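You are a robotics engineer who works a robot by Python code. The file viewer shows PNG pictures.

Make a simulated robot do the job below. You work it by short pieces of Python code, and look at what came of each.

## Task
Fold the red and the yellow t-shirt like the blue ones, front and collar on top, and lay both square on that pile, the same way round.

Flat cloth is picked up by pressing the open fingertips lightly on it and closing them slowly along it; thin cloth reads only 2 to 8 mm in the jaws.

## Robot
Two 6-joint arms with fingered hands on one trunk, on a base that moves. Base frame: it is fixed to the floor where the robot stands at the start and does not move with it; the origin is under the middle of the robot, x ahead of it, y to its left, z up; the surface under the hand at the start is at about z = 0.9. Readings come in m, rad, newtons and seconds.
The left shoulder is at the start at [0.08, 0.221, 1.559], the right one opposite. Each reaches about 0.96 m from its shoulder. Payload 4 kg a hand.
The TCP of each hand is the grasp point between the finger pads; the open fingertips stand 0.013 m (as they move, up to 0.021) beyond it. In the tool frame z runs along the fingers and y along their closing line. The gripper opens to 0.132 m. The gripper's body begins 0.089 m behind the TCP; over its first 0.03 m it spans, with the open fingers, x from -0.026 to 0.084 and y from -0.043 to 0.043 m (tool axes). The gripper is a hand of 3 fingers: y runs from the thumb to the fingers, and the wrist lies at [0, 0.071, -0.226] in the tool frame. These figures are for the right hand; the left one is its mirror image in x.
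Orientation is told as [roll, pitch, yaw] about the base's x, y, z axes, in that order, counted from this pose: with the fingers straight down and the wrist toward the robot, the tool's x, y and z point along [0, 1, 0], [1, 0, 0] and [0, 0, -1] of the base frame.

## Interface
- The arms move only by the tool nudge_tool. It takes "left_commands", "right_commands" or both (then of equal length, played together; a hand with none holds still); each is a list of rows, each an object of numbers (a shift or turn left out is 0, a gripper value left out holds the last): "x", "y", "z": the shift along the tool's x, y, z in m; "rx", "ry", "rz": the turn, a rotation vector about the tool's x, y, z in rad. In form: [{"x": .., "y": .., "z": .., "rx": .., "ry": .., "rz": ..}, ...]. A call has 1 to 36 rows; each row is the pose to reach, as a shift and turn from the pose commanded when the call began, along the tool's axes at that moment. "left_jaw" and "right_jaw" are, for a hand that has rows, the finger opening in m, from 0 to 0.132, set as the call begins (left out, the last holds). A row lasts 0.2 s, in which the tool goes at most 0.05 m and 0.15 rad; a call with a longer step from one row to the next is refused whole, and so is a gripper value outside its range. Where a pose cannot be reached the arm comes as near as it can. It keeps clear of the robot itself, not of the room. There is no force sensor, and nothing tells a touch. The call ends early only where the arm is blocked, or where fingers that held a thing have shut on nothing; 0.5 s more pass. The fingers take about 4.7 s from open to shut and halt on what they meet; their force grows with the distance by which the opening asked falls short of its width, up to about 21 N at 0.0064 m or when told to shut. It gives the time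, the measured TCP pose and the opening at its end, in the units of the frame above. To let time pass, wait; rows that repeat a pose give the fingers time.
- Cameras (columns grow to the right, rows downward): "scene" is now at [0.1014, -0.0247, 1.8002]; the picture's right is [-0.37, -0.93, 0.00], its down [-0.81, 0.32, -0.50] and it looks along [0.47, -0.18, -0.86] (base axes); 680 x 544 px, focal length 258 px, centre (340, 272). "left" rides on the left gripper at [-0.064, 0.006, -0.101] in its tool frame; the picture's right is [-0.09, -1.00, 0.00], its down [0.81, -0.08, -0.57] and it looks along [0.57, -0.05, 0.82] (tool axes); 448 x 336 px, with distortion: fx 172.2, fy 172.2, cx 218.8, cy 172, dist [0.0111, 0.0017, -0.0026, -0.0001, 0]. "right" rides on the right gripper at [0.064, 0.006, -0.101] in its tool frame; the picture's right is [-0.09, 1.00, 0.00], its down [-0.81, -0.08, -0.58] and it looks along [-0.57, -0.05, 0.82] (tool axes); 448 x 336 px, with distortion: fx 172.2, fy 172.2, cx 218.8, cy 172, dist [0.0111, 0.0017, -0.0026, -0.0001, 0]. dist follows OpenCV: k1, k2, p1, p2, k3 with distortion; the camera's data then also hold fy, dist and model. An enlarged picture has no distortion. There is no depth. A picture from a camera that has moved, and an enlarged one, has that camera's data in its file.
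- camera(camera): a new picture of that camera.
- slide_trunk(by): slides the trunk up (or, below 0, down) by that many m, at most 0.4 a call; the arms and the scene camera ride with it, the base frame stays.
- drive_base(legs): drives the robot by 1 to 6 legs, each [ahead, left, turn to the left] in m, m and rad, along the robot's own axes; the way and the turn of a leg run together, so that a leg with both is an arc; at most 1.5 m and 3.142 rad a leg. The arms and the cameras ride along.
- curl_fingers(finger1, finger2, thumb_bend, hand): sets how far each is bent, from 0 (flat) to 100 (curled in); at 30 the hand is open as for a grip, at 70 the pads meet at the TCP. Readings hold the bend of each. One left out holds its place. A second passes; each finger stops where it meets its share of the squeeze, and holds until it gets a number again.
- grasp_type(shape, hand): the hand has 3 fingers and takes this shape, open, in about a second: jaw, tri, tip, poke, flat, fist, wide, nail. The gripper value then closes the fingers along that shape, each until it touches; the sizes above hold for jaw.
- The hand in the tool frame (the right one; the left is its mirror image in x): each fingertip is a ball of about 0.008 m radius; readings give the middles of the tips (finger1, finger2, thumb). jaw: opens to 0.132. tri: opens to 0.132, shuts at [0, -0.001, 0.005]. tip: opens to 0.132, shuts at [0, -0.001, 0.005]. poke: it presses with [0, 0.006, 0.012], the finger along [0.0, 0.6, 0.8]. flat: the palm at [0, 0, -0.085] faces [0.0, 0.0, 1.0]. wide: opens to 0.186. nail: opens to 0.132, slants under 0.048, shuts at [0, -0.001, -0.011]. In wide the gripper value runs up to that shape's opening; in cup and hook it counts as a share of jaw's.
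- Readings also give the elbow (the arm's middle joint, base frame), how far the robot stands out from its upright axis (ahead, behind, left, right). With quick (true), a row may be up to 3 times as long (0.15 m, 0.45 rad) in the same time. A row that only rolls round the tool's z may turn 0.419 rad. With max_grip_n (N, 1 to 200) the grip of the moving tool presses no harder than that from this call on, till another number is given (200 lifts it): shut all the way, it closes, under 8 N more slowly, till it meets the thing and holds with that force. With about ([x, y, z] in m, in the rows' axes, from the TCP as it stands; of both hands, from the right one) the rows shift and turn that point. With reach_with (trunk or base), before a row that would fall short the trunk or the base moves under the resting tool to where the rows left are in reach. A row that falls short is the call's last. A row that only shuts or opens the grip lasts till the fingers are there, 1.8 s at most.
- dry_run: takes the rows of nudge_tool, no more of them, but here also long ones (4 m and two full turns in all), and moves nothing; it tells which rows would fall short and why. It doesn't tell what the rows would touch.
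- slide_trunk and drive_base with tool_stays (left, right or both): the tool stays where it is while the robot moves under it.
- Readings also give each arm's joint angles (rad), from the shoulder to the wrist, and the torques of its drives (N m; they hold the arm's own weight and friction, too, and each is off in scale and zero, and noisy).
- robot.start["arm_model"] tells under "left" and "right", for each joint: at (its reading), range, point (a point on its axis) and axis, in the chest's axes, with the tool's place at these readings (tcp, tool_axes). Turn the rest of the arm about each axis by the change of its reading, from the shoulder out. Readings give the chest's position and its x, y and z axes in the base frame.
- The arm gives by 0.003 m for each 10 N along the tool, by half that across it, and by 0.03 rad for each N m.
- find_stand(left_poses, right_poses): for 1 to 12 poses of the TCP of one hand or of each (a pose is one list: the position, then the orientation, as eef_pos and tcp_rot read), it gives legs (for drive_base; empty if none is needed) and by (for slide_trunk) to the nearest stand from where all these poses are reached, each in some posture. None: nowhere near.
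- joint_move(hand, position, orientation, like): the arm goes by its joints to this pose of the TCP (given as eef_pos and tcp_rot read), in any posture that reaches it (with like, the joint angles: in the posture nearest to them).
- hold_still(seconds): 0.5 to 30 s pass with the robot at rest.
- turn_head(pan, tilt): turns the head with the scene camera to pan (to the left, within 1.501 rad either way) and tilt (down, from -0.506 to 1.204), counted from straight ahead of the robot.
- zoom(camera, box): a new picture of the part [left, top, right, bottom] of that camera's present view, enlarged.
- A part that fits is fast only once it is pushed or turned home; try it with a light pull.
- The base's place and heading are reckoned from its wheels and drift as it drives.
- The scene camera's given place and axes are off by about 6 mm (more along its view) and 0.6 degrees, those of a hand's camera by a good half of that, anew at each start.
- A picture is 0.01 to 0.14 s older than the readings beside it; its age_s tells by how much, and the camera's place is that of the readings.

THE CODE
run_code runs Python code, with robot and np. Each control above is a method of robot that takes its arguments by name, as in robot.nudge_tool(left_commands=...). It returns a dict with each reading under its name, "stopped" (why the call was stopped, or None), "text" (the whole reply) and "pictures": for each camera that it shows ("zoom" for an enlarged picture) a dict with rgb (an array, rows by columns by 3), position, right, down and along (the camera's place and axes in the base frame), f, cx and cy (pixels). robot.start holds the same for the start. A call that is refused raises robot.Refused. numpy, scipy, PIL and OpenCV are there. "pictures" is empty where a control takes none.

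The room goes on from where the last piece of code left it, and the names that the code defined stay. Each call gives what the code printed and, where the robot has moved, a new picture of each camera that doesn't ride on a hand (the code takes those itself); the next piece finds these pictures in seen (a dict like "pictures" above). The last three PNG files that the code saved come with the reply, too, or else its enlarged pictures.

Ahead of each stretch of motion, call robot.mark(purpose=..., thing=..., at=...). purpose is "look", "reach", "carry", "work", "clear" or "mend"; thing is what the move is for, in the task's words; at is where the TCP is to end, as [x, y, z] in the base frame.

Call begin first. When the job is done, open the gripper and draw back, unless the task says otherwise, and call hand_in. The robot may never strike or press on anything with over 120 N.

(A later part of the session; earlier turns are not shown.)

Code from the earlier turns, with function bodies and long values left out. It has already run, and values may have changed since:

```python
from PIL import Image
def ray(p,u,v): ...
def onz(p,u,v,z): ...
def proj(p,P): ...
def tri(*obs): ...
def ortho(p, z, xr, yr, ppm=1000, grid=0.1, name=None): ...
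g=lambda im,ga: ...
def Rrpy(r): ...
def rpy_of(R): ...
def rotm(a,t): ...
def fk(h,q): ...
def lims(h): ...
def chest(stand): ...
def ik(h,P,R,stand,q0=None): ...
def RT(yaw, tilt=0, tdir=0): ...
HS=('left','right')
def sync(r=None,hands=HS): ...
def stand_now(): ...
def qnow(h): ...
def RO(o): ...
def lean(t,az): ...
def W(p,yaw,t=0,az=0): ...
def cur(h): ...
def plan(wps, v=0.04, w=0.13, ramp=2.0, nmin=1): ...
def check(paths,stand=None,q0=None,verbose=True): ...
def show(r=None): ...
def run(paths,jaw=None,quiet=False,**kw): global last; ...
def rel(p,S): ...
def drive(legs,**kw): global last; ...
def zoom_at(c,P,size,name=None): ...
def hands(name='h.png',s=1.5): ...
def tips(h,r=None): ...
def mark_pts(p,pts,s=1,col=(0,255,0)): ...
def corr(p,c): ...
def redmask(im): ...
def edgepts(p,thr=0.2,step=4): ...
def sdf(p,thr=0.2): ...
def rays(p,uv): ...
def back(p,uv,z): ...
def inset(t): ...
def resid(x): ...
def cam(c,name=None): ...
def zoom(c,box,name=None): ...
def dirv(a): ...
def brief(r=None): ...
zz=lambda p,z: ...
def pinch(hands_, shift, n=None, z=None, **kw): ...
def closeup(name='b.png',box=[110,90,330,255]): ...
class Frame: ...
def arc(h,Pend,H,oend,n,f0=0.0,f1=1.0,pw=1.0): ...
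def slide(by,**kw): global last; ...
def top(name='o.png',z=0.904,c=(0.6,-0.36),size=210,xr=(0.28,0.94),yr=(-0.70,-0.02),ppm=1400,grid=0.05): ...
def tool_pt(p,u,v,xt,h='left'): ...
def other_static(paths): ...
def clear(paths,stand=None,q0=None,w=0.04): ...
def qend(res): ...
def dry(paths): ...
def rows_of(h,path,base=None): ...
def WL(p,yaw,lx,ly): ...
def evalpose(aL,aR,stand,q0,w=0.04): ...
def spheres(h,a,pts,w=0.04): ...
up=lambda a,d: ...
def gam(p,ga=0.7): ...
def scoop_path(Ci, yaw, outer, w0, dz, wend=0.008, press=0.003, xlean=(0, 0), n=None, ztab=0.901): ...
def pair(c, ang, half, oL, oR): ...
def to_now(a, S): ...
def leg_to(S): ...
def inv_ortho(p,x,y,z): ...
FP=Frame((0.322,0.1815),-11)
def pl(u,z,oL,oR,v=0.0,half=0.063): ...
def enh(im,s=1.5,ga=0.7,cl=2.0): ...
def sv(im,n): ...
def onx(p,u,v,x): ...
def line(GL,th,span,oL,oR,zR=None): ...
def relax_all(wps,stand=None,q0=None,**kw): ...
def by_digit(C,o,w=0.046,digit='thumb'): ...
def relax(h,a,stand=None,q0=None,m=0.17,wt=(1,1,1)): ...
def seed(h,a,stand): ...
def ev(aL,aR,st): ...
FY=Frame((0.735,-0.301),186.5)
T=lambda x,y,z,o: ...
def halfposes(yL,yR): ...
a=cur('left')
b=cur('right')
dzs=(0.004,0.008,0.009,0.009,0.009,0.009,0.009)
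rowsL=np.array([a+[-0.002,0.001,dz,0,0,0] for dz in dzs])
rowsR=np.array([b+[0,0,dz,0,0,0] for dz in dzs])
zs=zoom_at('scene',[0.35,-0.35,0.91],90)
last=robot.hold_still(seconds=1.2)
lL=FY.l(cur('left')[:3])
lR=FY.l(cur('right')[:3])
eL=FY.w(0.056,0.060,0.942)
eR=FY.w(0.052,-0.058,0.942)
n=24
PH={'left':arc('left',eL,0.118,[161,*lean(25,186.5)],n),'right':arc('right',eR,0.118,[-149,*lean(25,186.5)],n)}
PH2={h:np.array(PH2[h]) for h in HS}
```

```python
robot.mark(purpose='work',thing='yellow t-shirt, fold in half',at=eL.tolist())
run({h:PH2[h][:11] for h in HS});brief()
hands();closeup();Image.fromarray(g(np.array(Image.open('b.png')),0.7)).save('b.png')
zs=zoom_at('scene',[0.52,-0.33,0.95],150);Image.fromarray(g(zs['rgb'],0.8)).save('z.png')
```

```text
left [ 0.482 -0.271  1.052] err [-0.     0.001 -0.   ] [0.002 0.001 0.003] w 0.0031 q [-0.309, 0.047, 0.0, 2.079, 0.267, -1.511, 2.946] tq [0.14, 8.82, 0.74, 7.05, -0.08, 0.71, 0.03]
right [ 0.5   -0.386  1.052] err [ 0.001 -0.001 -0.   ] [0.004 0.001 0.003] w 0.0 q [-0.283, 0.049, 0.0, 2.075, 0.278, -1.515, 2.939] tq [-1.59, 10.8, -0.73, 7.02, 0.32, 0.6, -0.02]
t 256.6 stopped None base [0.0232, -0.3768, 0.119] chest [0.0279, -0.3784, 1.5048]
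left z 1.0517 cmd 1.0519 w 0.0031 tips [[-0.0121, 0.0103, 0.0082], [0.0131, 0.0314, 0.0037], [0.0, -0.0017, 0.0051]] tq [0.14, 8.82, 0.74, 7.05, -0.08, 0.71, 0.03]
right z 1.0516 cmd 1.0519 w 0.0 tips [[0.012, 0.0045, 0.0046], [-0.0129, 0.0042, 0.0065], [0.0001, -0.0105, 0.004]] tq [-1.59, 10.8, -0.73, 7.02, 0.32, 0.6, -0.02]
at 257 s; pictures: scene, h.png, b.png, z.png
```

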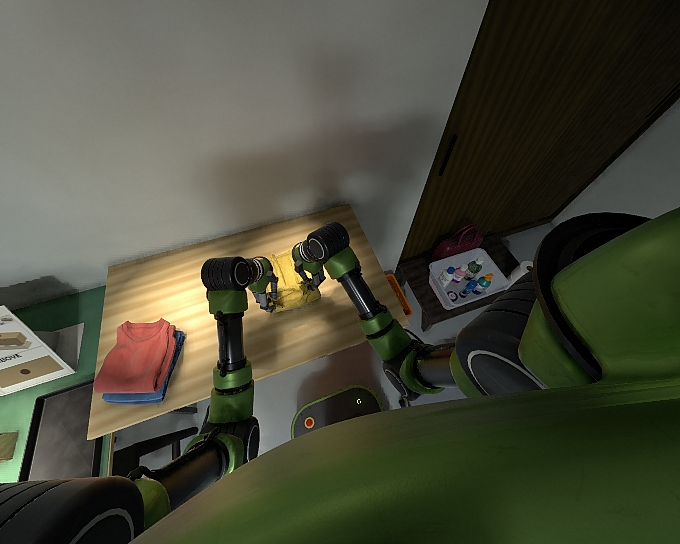

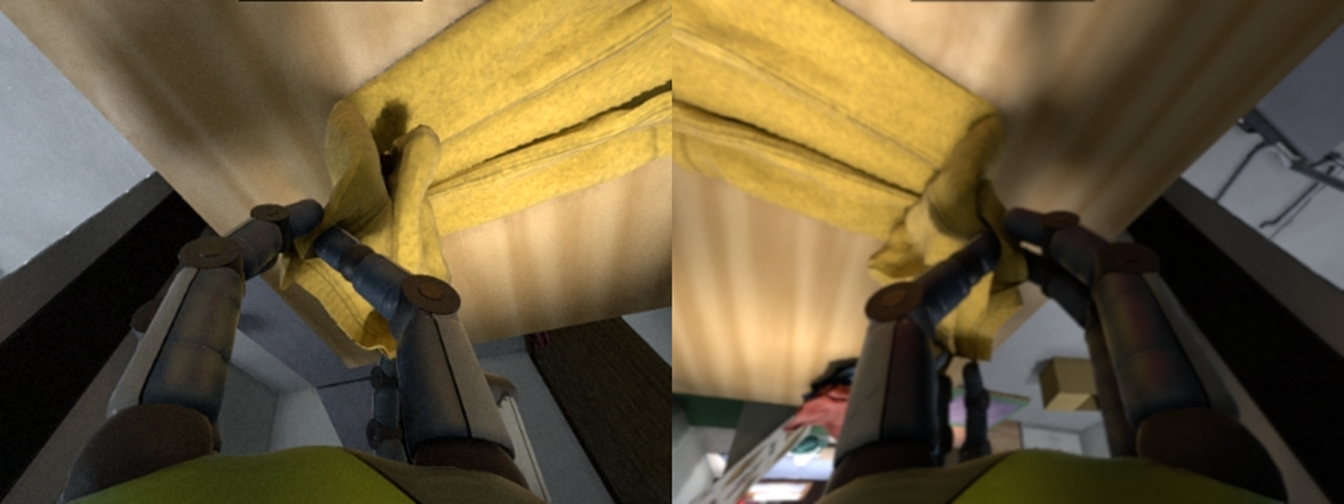

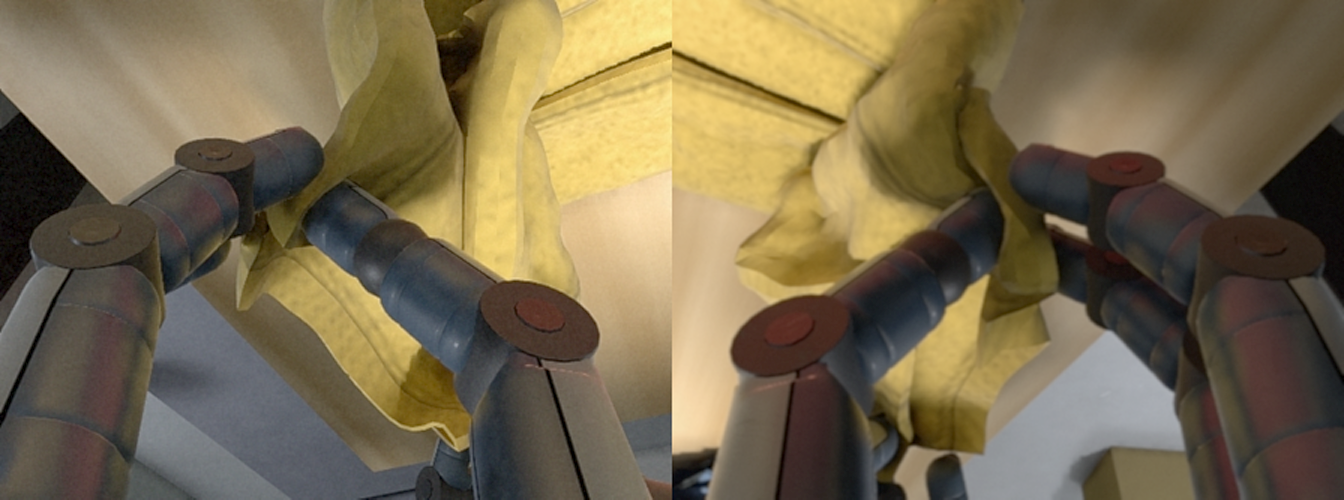

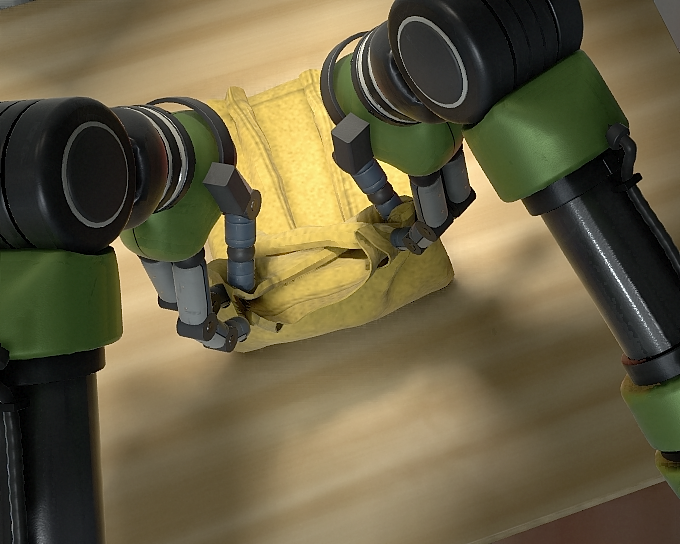

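```python
rest={h:PH2[h][11:].copy() for h in HS}
k=np.clip(np.arange(1,len(rest['left'])+1)/8,0,1)[:,None]
rest['left'][:,:3]+=k*FY.v*0.003;rest['right'][:,:3]-=k*FY.v*0.003
if dry(rest):
    run(rest);brief()
    hands();closeup();Image.fromarray(g(np.array(Image.open('b.png')),0.8)).save('b.png')
    p=top(z=0.915,xr=(0.44,0.84),yr=(-0.52,-0.12),c=(0.63,-0.32),size=130,ppm=2200)
```

```text
every row is in reach
left [ 0.672 -0.245  0.942] err [-0. -0.  0.] [ 0.001 -0.004  0.003] w 0.0007 q [-0.215, 0.794, 0.0, 0.614, 0.251, -1.145, 2.901] tq [0.34, 19.13, 1.09, 6.26, -0.09, 0.13, 0.02]
right [ 0.693 -0.367  0.941] err [ 0.002  0.    -0.001] [ 0.004 -0.002  0.002] w 0.0 q [-0.199, 0.824, 0.0, 0.553, 0.25, -1.117, 2.894] tq [-1.24, 22.41, -0.6, 6.54, 0.2, 0.24, 0.05]
t 260.9 stopped None base [0.0232, -0.3768, 0.119] chest [0.0298, -0.3781, 1.5048]
left z 0.9420 cmd 0.9420 w 0.0007 tips [[-0.0122, 0.0097, 0.0082], [0.0119, 0.0281, 0.0038], [0.0001, -0.0017, 0.0035]] tq [0.34, 19.13, 1.09, 6.26, -0.09, 0.13, 0.02]
right z 0.9407 cmd 0.9420 w 0.0 tips [[0.012, 0.0045, 0.0046], [-0.0129, 0.0042, 0.0065], [0.0001, -0.0105, 0.004]] tq [-1.24, 22.41, -0.6, 6.54, 0.2, 0.24, 0.05]
at 261 s; pictures: scene, h.png, b.png, o.png
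```

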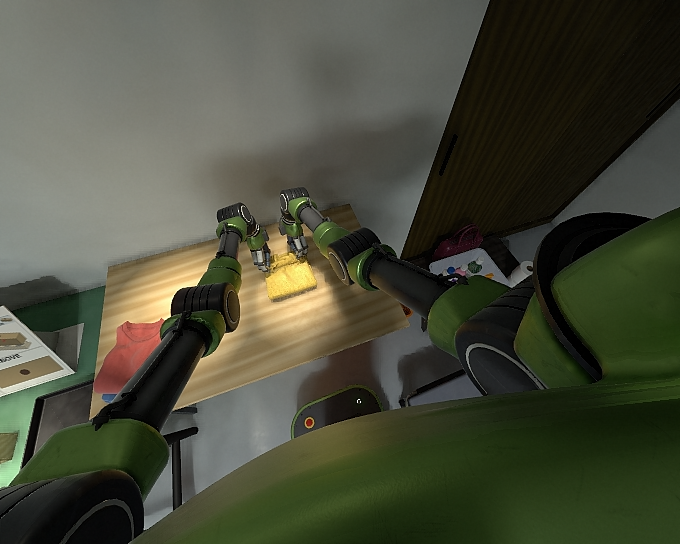

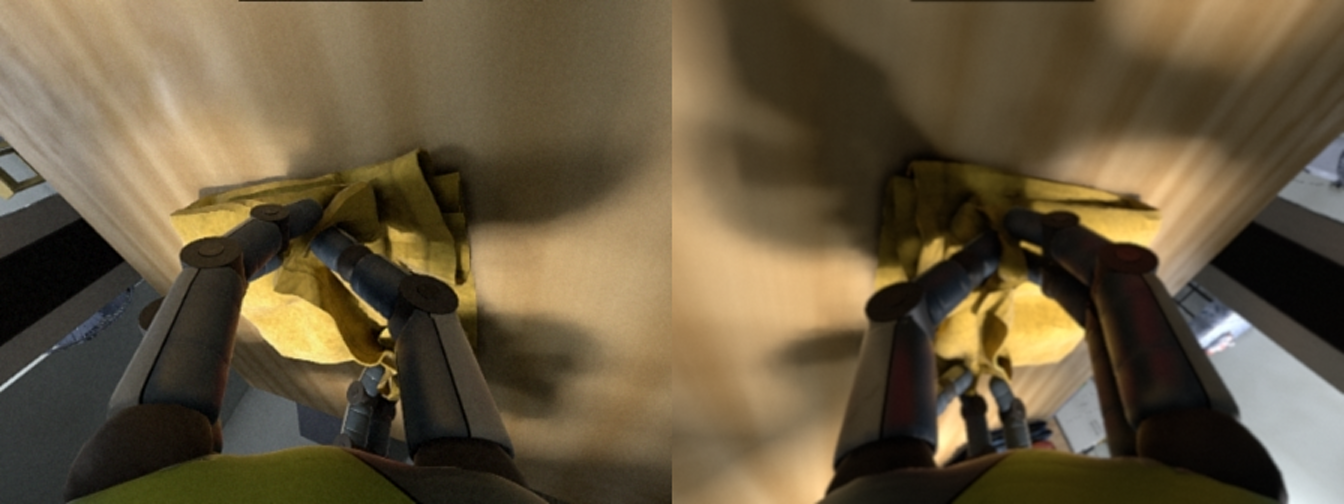

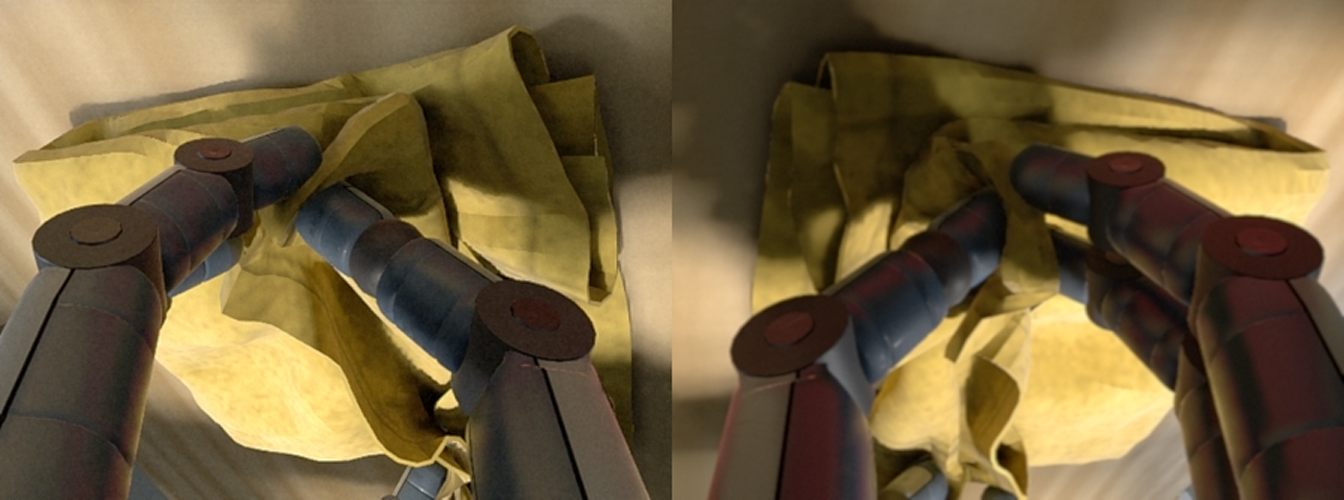

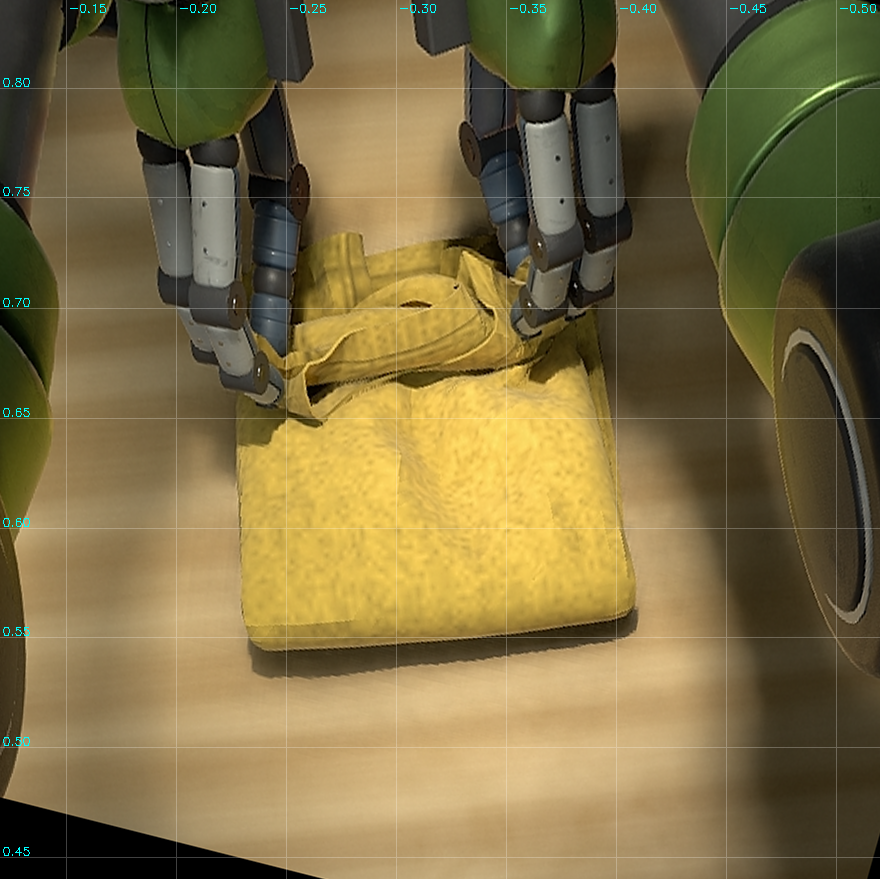

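```python
za,zb=closeup(box=[110,90,330,255])
zs=zoom_at('scene',[0.63,-0.32,0.92],80,'z.png')
def line_pts(p,P0,P1): return proj(p,P0),proj(p,P1)
for z in (0.915,0.922,0.93):
    print(z,onz(za,15/1.5,160/1.5,z),onz(zb,(1328-672)/1.5,158/1.5,z))
for z in (0.915,0.922,0.93):
    o1=[onz(*inv_ortho(p,0.548,-0.236,0.915),z),onz(*inv_ortho(p,0.563,-0.406,0.915),z)]
    print(z,o1,[FY.l(x) for x in o1])
print('hem',[FY.l(onz(za,595/1.5,78/1.5,0.905)),FY.l(onz(zb,(780-672)/1.5,88/1.5,0.905))])
```

```text
0.915 [ 0.518 -0.246  0.915] [ 0.547 -0.402  0.915]
0.922 [ 0.531 -0.242  0.922] [ 0.561 -0.404  0.922]
0.93 [ 0.546 -0.237  0.93 ] [ 0.578 -0.405  0.93 ]
0.915 [array([ 0.548, -0.236,  0.915]), array([ 0.563, -0.406,  0.915])] [array([0.178, 0.086]), array([ 0.183, -0.085])]
0.922 [array([ 0.544, -0.237,  0.922]), array([ 0.559, -0.406,  0.922])] [array([0.182, 0.085]), array([ 0.186, -0.084])]
0.93 [array([ 0.54 , -0.239,  0.93 ]), array([ 0.555, -0.406,  0.93 ])] [array([0.186, 0.084]), array([ 0.191, -0.084])]
hem [array([0.002, 0.071]), array([-0.001, -0.07 ])]
at 261 s; pictures: b.png, z.png
```

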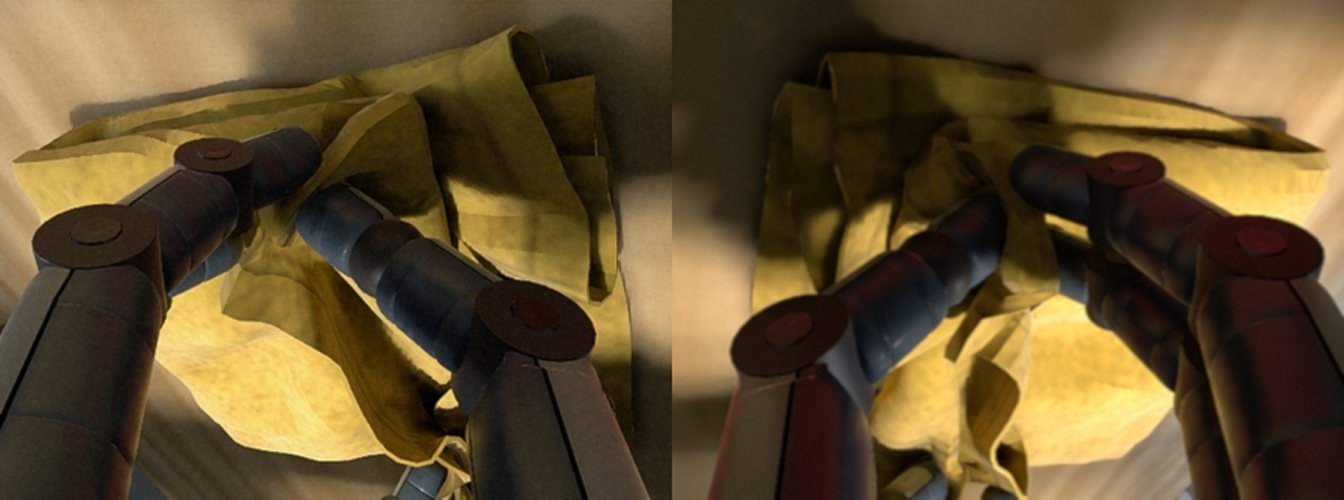

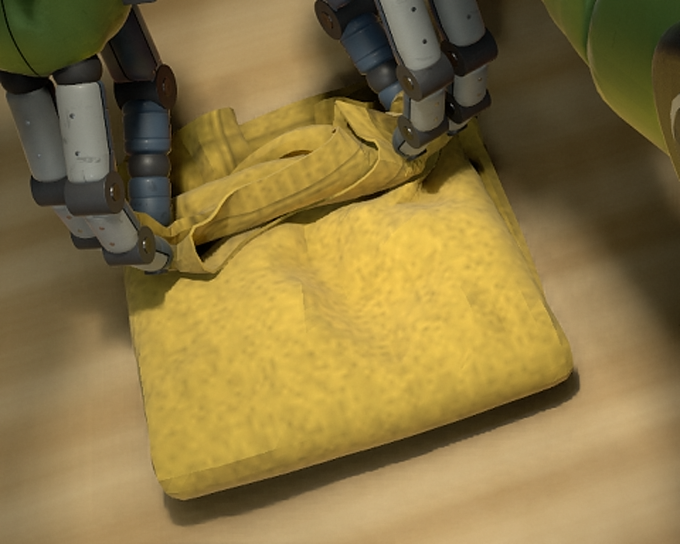

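```python
def hp(u,z,t,yL,yR,half=0.062):
    return W(FY.w(u+0.002,half+0.001,z),yL,t,186.5),W(FY.w(u-0.002,-half+0.001,z),yR,t,186.5)
ks_=[hp(0.078,0.972,22,159,-147),hp(0.122,1.01,18,156,-144)]
wp=relax_all({'left':[k[0] for k in ks_],'right':[k[1] for k in ks_]},m=0.06)
P=plan(wp,v=0.022,w=0.1);clear(P)
if dry(P):
    robot.mark(purpose='mend',thing='yellow t-shirt, line the shoulders up with the hem',at=ks_[-1][0][:3].tolist())
    run(P);brief()
    p=top(z=0.922,xr=(0.44,0.84),yr=(-0.52,-0.12),c=(0.63,-0.32),size=130,ppm=2200);hands()
```

```text
left n 7 maxerr 0.0000 at 6 min margin 0.08 q end [-0.24  0.47  1.39  0.25 -1.48  2.92] elbow zmin 1.19
right n 7 maxerr 0.0000 at 6 min margin 0.07 q end [-0.22  0.47  1.39  0.25 -1.48  2.93] elbow zmin 1.19
arm gap 0.035 row 0 [22, 22] wall gap 0.124 lowest 0.924
every row is in reach
left [ 0.605 -0.252  1.01 ] err [-0.  0. -0.] [-0.003  0.003  0.003] w 0.0002 q [-0.239, 0.447, 0.0, 1.417, 0.255, -1.485, 2.93] tq [1.03, 16.06, 1.35, 6.77, 0.03, 0.36, 0.03]
right [ 0.623 -0.376  1.009] err [ 0.001 -0.001 -0.001] [-0.003  0.005  0.   ] w 0.0 q [-0.225, 0.454, 0.0, 1.405, 0.243, -1.484, 2.932] tq [-0.99, 18.47, -0.89, 7.65, 0.37, 0.17, 0.07]
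t 263.5 stopped None base [0.0231, -0.3768, 0.119] chest [0.0293, -0.3782, 1.5048]
left z 1.0099 cmd 1.0100 w 0.0002 tips [[-0.0122, 0.0097, 0.0082], [0.0111, 0.0292, 0.0037], [0.0001, -0.0017, 0.0035]] tq [1.03, 16.06, 1.35, 6.77, 0.03, 0.36, 0.03]
right z 1.0092 cmd 1.0100 w 0.0 tips [[0.012, 0.0045, 0.0046], [-0.0129, 0.0042, 0.0065], [0.0001, -0.0105, 0.004]] tq [-0.99, 18.47, -0.89, 7.65, 0.37, 0.17, 0.07]
at 263 s; pictures: scene, o.png, h.png
```

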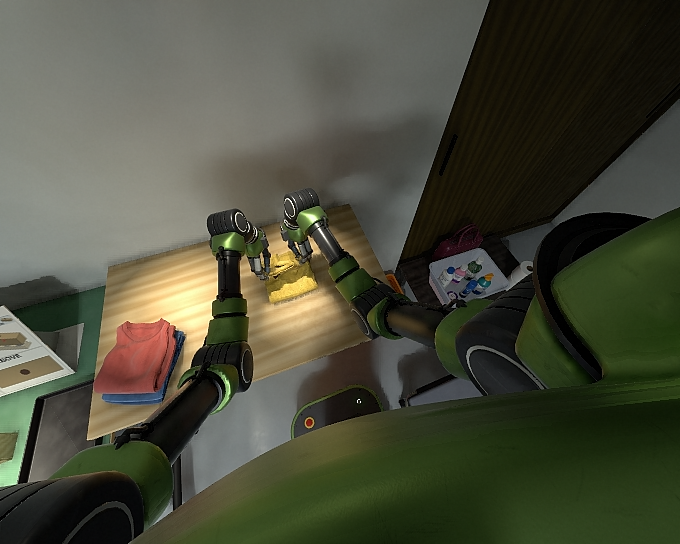

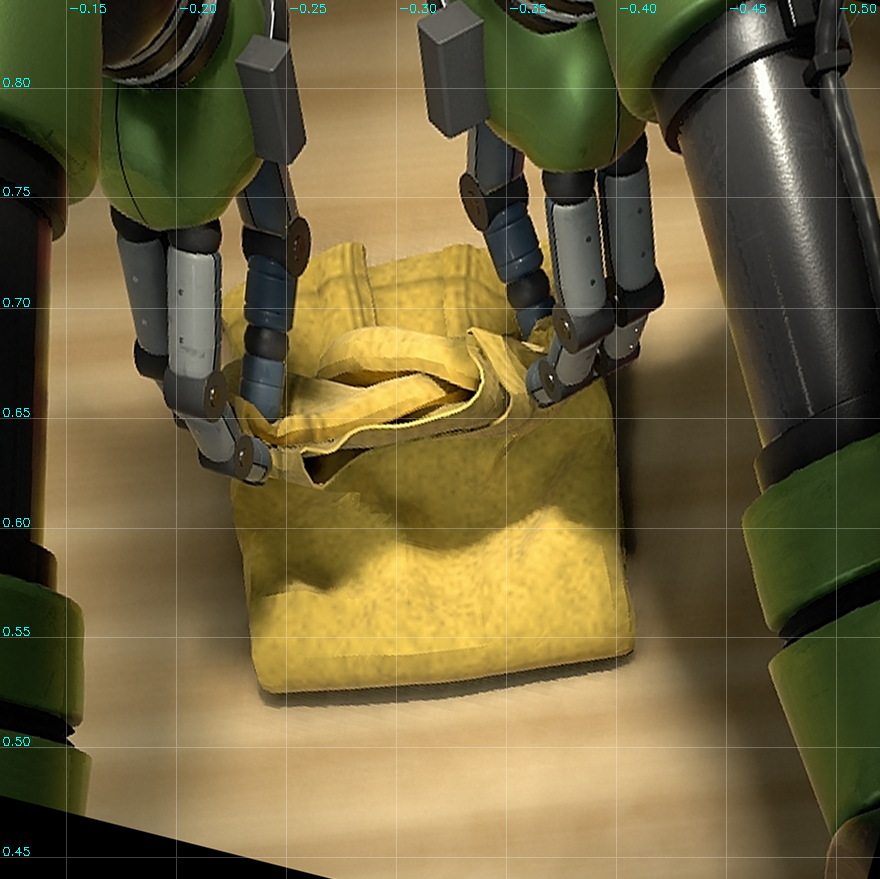

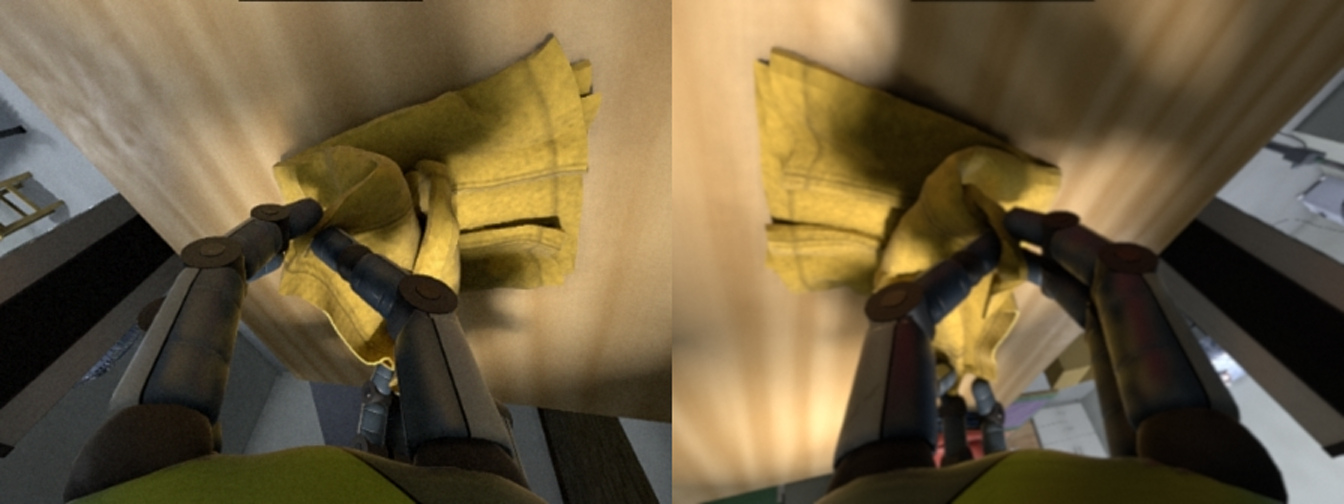

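```python
ks_=[hp(0.094,0.974,22,158,-146),hp(0.072,0.941,25,160,-148)]
wp=relax_all({'left':[k[0] for k in ks_],'right':[k[1] for k in ks_]},m=0.06)
P=plan(wp,v=0.018,w=0.1);clear(P)
if dry(P):
    robot.mark(purpose='work',thing='yellow t-shirt, fold in half',at=ks_[-1][0][:3].tolist())
    run(P);brief()
    p=top(z=0.922,xr=(0.44,0.84),yr=(-0.52,-0.12),c=(0.63,-0.32),size=130,ppm=2200);closeup()
```

```text
left n 7 maxerr 0.0000 at 6 min margin 0.08 q end [-0.22  0.75  0.7   0.26 -1.19  2.89] elbow zmin 1.19
right n 7 maxerr 0.0000 at 6 min margin 0.07 q end [-0.2   0.75  0.7   0.25 -1.19  2.9 ] elbow zmin 1.19
arm gap 0.035 row 6 [22, 22] wall gap 0.138 lowest 0.919
every row is in reach
left [ 0.654 -0.246  0.941] err [-0.     0.001 -0.   ] [0.    0.003 0.   ] w 0.0 q [-0.216, 0.71, 0.0, 0.761, 0.257, -1.218, 2.902] tq [0.47, 18.38, 0.73, 6.16, -0.19, 0.43, -0.06]
right [ 0.673 -0.37   0.941] err [ 0. -0. -0.] [ 0.002 -0.001  0.004] w 0.0 q [-0.204, 0.716, 0.0, 0.752, 0.25, -1.211, 2.906] tq [-0.91, 21.18, -0.84, 6.99, 0.21, 0.31, -0.04]
t 265.3 stopped None base [0.0231, -0.3768, 0.119] chest [0.0293, -0.3782, 1.5048]
left z 0.9408 cmd 0.9410 w 0.0 tips [[-0.0122, 0.0097, 0.0082], [0.0112, 0.0291, 0.005], [0.0001, -0.0017, 0.0035]] tq [0.47, 18.38, 0.73, 6.16, -0.19, 0.43, -0.06]
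right z 0.9406 cmd 0.9410 w 0.0 tips [[0.012, 0.0045, 0.0046], [-0.0129, 0.0042, 0.0065], [0.0001, -0.0105, 0.004]] tq [-0.91, 21.18, -0.84, 6.99, 0.21, 0.31, -0.04]
at 266 s; pictures: scene, o.png, b.png
```

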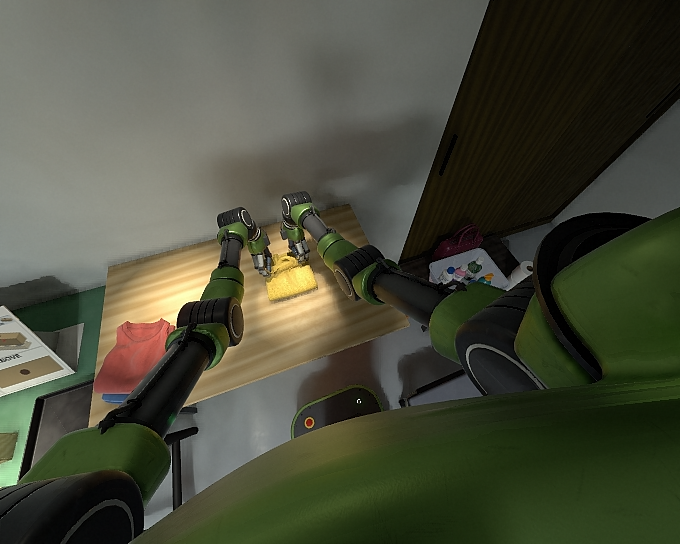

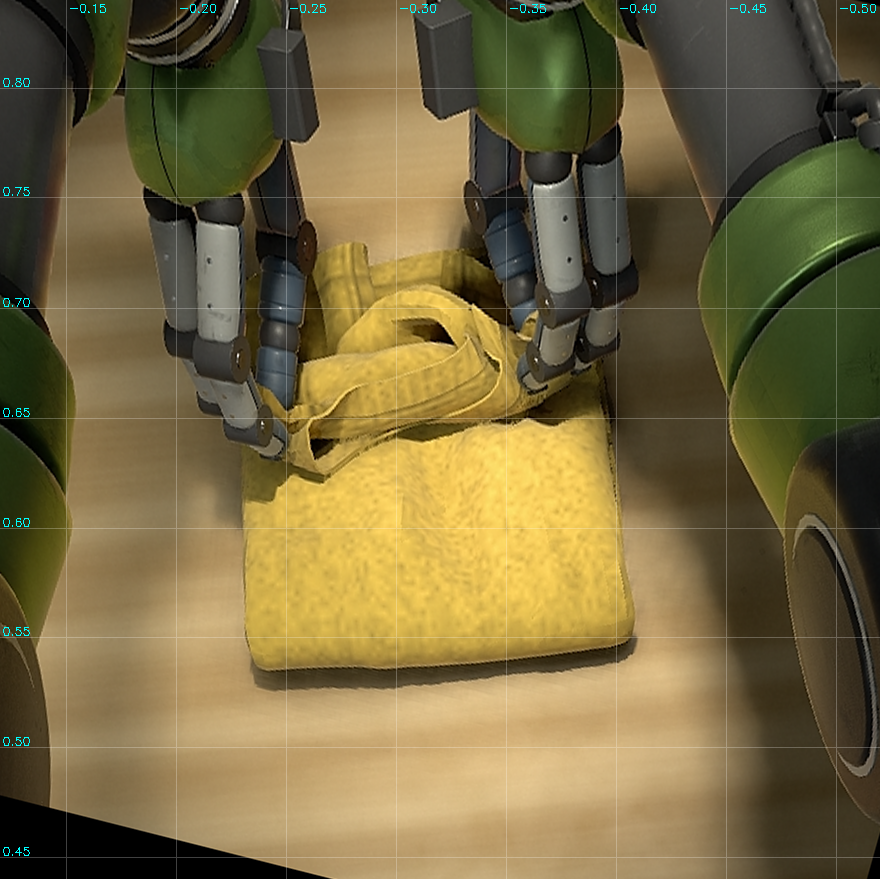

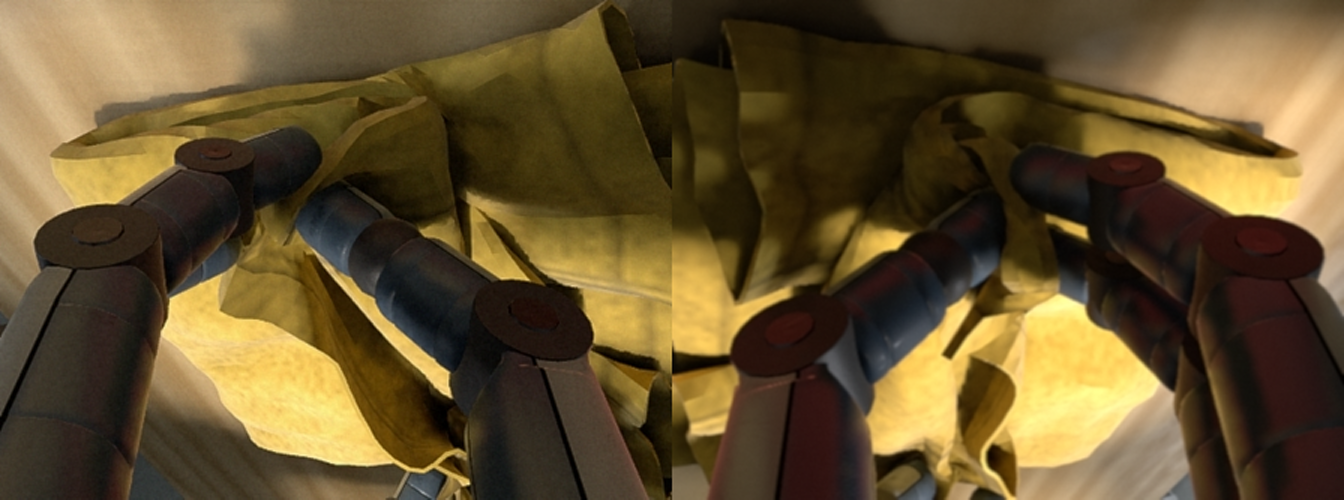

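```python
ks_=[hp(0.058,0.944,17,159,-147),hp(0.040,0.946,8,158,-146,half=0.060)]
wp=relax_all({'left':[k[0] for k in ks_],'right':[k[1] for k in ks_]},m=0.06)
P=plan(wp,v=0.0042,w=0.1,ramp=1.0);clear(P)
if dry(P):
    robot.mark(purpose='clear',thing='yellow t-shirt, shoulders',at=ks_[-1][0][:3].tolist())
    run(P,jaw=0.046);brief();print(tips('left'),tips('right'))
    zs=zoom_at('scene',[0.65,-0.31,0.92],80,'z.png');closeup()
```

```text
left n 9 maxerr 0.0000 at 1 min margin 0.11 q end [-0.23  0.59  1.    0.23 -1.05  2.83] elbow zmin 1.21
right n 9 maxerr 0.0000 at 1 min margin 0.10 q end [-0.21  0.59  1.    0.22 -1.05  2.84] elbow zmin 1.21
arm gap 0.032 row 8 [22, 22] wall gap 0.139 lowest 0.920
every row is in reach
left [ 0.686 -0.245  0.945] err [ 0.     0.    -0.001] [-0.003  0.005  0.001] w 0.0463 q [-0.229, 0.562, 0.0, 1.037, 0.23, -1.065, 2.84] tq [0.13, 18.06, 0.94, 6.43, 0.15, 0.71, -0.04]
right [ 0.704 -0.364  0.946] err [ 0.    -0.    -0.001] [-0.003  0.001  0.001] w 0.0468 q [-0.218, 0.565, 0.0, 1.033, 0.216, -1.059, 2.848] tq [-1.63, 20.5, -0.83, 7.58, 0.38, 0.54, 0.09]
t 271.6 stopped None base [0.0231, -0.3768, 0.119] chest [0.0296, -0.3782, 1.5048]
left z 0.9454 cmd 0.9460 w 0.0463 tips [[-0.012, 0.0312, 0.0052], [0.0115, 0.0307, 0.0053], [0.0001, -0.0333, 0.004]] tq [0.13, 18.06, 0.94, 6.43, 0.15, 0.71, -0.04]
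right z 0.9455 cmd 0.9460 w 0.0468 tips [[0.0123, 0.031, 0.0045], [-0.0115, 0.0307, 0.0055], [0.0002, -0.0325, 0.0044]] tq [-1.63, 20.5, -0.83, 7.58, 0.38, 0.54, 0.09]
[[ 0.661 -0.222  0.943]
 [ 0.653 -0.244  0.945]
 [ 0.716 -0.258  0.937]] [[ 0.685 -0.392  0.944]
 [ 0.672 -0.372  0.945]
 [ 0.73  -0.346  0.937]]
at 272 s; pictures: scene, z.png, b.png
```

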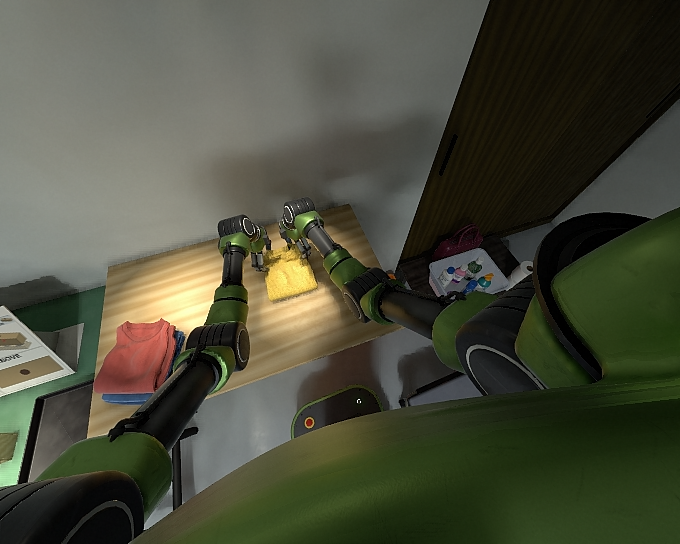

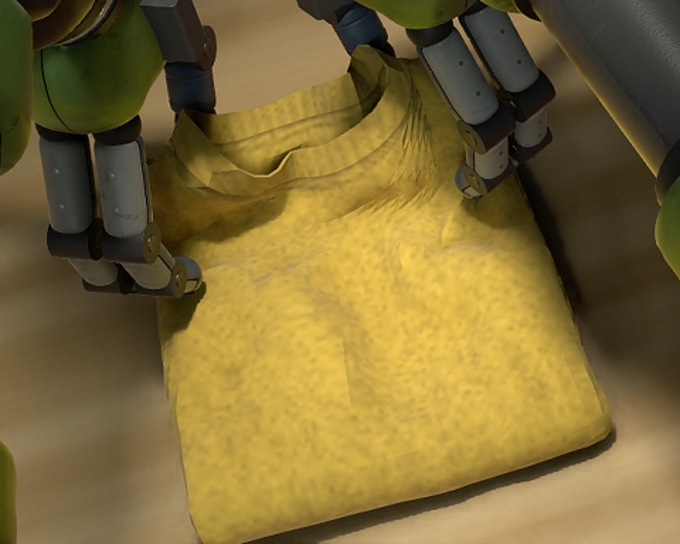

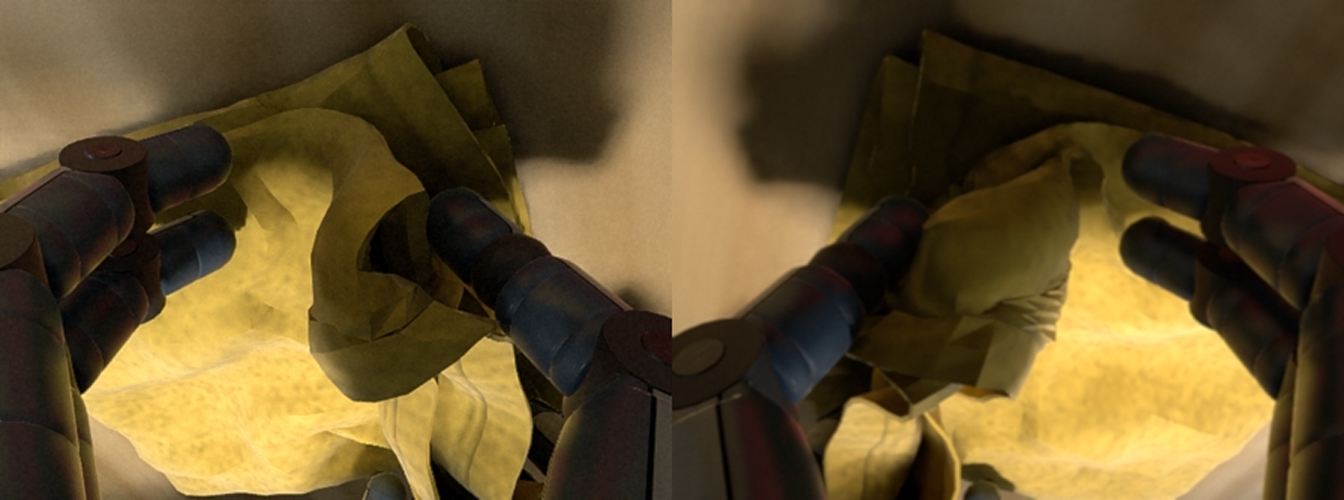

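```python
ks_=[hp(0.018,0.945,4,158,-146,half=0.060),hp(-0.002,0.946,0,158,-146,half=0.061)]
wp=relax_all({'left':[k[0] for k in ks_],'right':[k[1] for k in ks_]},m=0.06)
P=plan(wp,v=0.009,w=0.1,ramp=1.0);clear(P)
if dry(P):
    robot.mark(purpose='work',thing='yellow t-shirt, smooth the shoulders',at=ks_[-1][0][:3].tolist())
    run(P);brief();print(tips('left'),tips('right'))
    zs=zoom_at('scene',[0.65,-0.31,0.92],90,'z.png');closeup();Image.fromarray(g(np.array(Image.open('b.png')),0.75)).save('b.png')
```

```text
left n 6 maxerr 0.0000 at 0 min margin 0.17 q end [-0.23  0.63  0.91  0.23 -0.87  2.78] elbow zmin 1.21
right n 6 maxerr 0.0000 at 0 min margin 0.16 q end [-0.21  0.63  0.91  0.22 -0.87  2.79] elbow zmin 1.21
arm gap 0.032 row 1 [22, 22] wall gap 0.111 lowest 0.931
every row is in reach
left [ 0.728 -0.239  0.946] err [ 0.     0.001 -0.   ] [0.001 0.002 0.001] w 0.0463 q [-0.225, 0.597, 0.0, 0.96, 0.225, -0.89, 2.786] tq [-0.17, 18.5, 0.36, 7.27, 0.05, 0.73, -0.01]
right [ 0.746 -0.36   0.945] err [ 0.    -0.    -0.001] [-0.     0.004  0.002] w 0.0468 q [-0.211, 0.606, 0.0, 0.946, 0.222, -0.883, 2.793] tq [-1.43, 20.88, -0.47, 8.21, 0.31, 0.69, 0.07]
t 273.5 stopped None base [0.0232, -0.3768, 0.119] chest [0.03, -0.3781, 1.5048]
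left z 0.9457 cmd 0.9460 w 0.0463 tips [[-0.012, 0.0312, 0.0052], [0.0115, 0.0307, 0.0053], [0.0001, -0.0333, 0.004]] tq [-0.17, 18.5, 0.36, 7.27, 0.05, 0.73, -0.01]
right z 0.9448 cmd 0.9460 w 0.0468 tips [[0.0123, 0.031, 0.0045], [-0.0115, 0.0307, 0.0055], [0.0002, -0.0325, 0.0044]] tq [-1.43, 20.88, -0.47, 8.21, 0.31, 0.69, 0.07]
[[ 0.704 -0.216  0.941]
 [ 0.695 -0.238  0.94 ]
 [ 0.759 -0.251  0.942]] [[ 0.727 -0.388  0.94 ]
 [ 0.714 -0.368  0.939]
 [ 0.773 -0.342  0.94 ]]
at 274 s; pictures: scene, z.png, b.png
```

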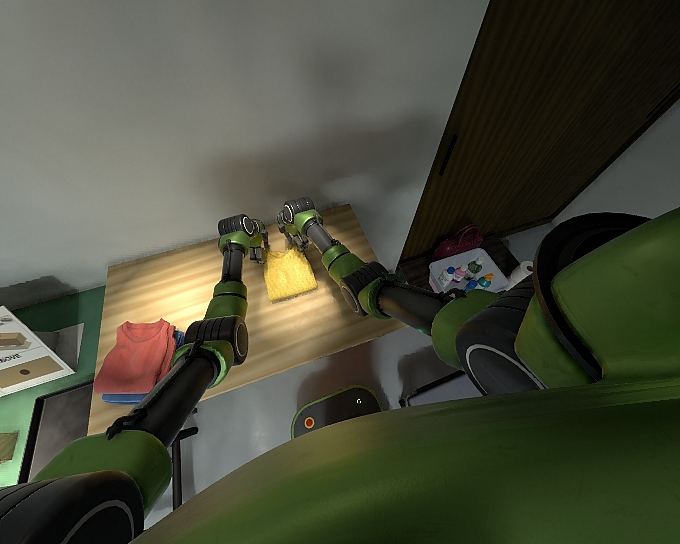

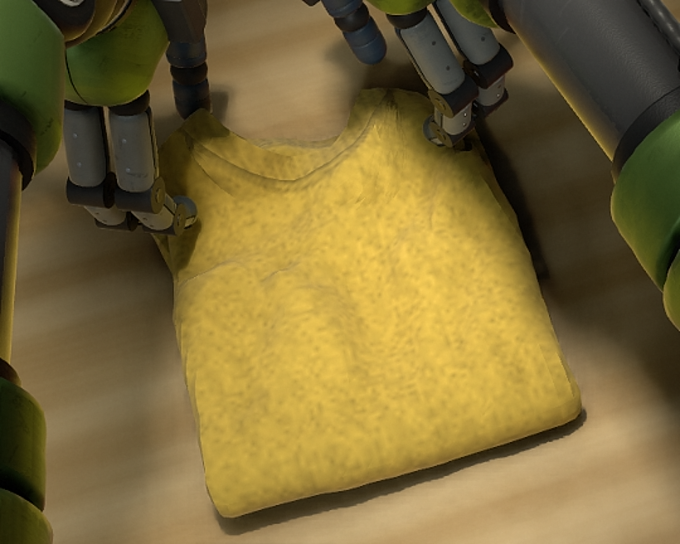

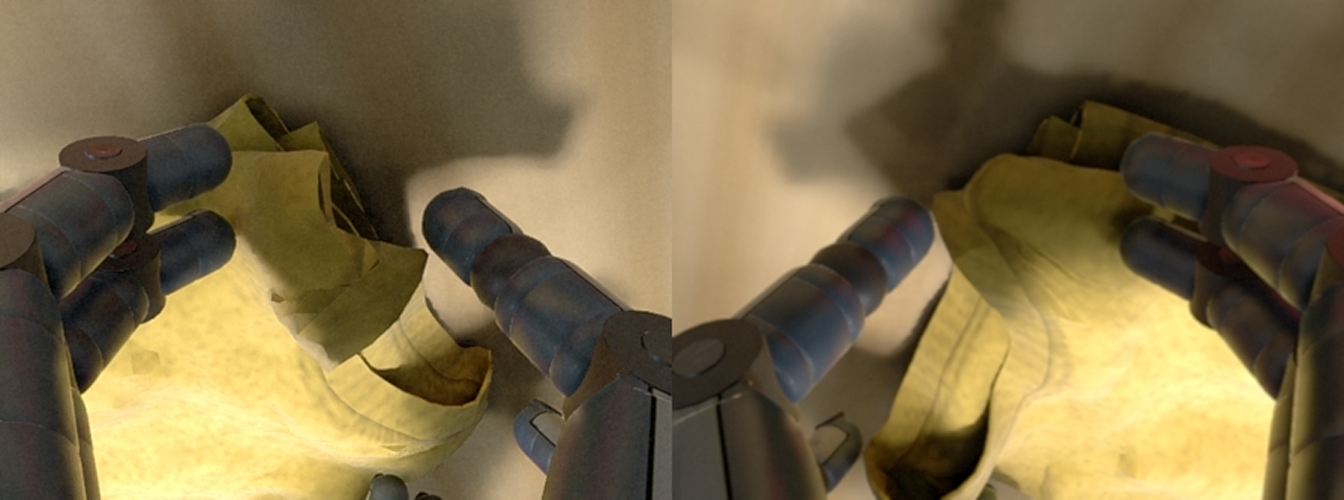

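```python
py=top(z=0.925,xr=(0.46,0.82),yr=(-0.50,-0.14),c=(0.63,-0.32),size=110,ppm=2400,grid=0.02)
pp=zoom_at('scene',FP.w(0.1,0,0.95),130,'p.png')
for st in [(-0.04,0.04,0.0,1.578),(-0.04,0.04,-0.15,1.578),(-0.05,0.05,0.1,1.578),(0.02,0.05,0.0,1.578)]:
    print(st)
    for (u,z,t) in [(0.0,1.16,0),(0.168,0.99,0)]:
        a,b=pl(u,z,[149.5,*lean(t,169)],[-167.5,*lean(t,169)],half=0.058)
        print('  ',u,ev(a,b,st))
```

```text
(-0.04, 0.04, 0.0, 1.578)
   0.0 gap 0.069 [31, 31] L e0.000 m0.17 R e0.000 m0.17 | L[ -2. -10.  -3.] R[44.  7. 25.]
   0.168 gap 0.060 [28, 28] L e0.000 m0.41 R e0.000 m0.17 | L[-0.  0. -0.] R[26.  2. 14.]
(-0.04, 0.04, -0.15, 1.578)
   0.0 gap 0.070 [31, 31] L e0.000 m0.17 R e0.000 m0.17 | L[ -3.  -8. -20.] R[46.  8. 18.]
   0.168 gap 0.059 [28, 28] L e0.000 m0.44 R e0.000 m0.17 | L[-0.  0. -0.] R[26.  2. 13.]
(-0.05, 0.05, 0.1, 1.578)
   0.0 gap 0.068 [28, 31] L e0.000 m0.17 R e0.000 m0.17 | L[-0. -2. -0.] R[42.  7. 27.]
   0.168 gap 0.060 [28, 28] L e0.000 m0.38 R e0.000 m0.17 | L[-0.  0. -0.] R[25.  2. 14.]
(0.02, 0.05, 0.0, 1.578)
   0.0 gap 0.078 [34, 34] L e0.000 m0.17 R e0.000 m0.17 | L[  2. -13. -28.] R[42.  3. 35.]
   0.168 gap 0.062 [28, 28] L e0.000 m0.37 R e0.000 m0.17 | L[ 0.  0. -0.] R[27.  2. 17.]
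at 274 s; pictures: o.png, p.png
```

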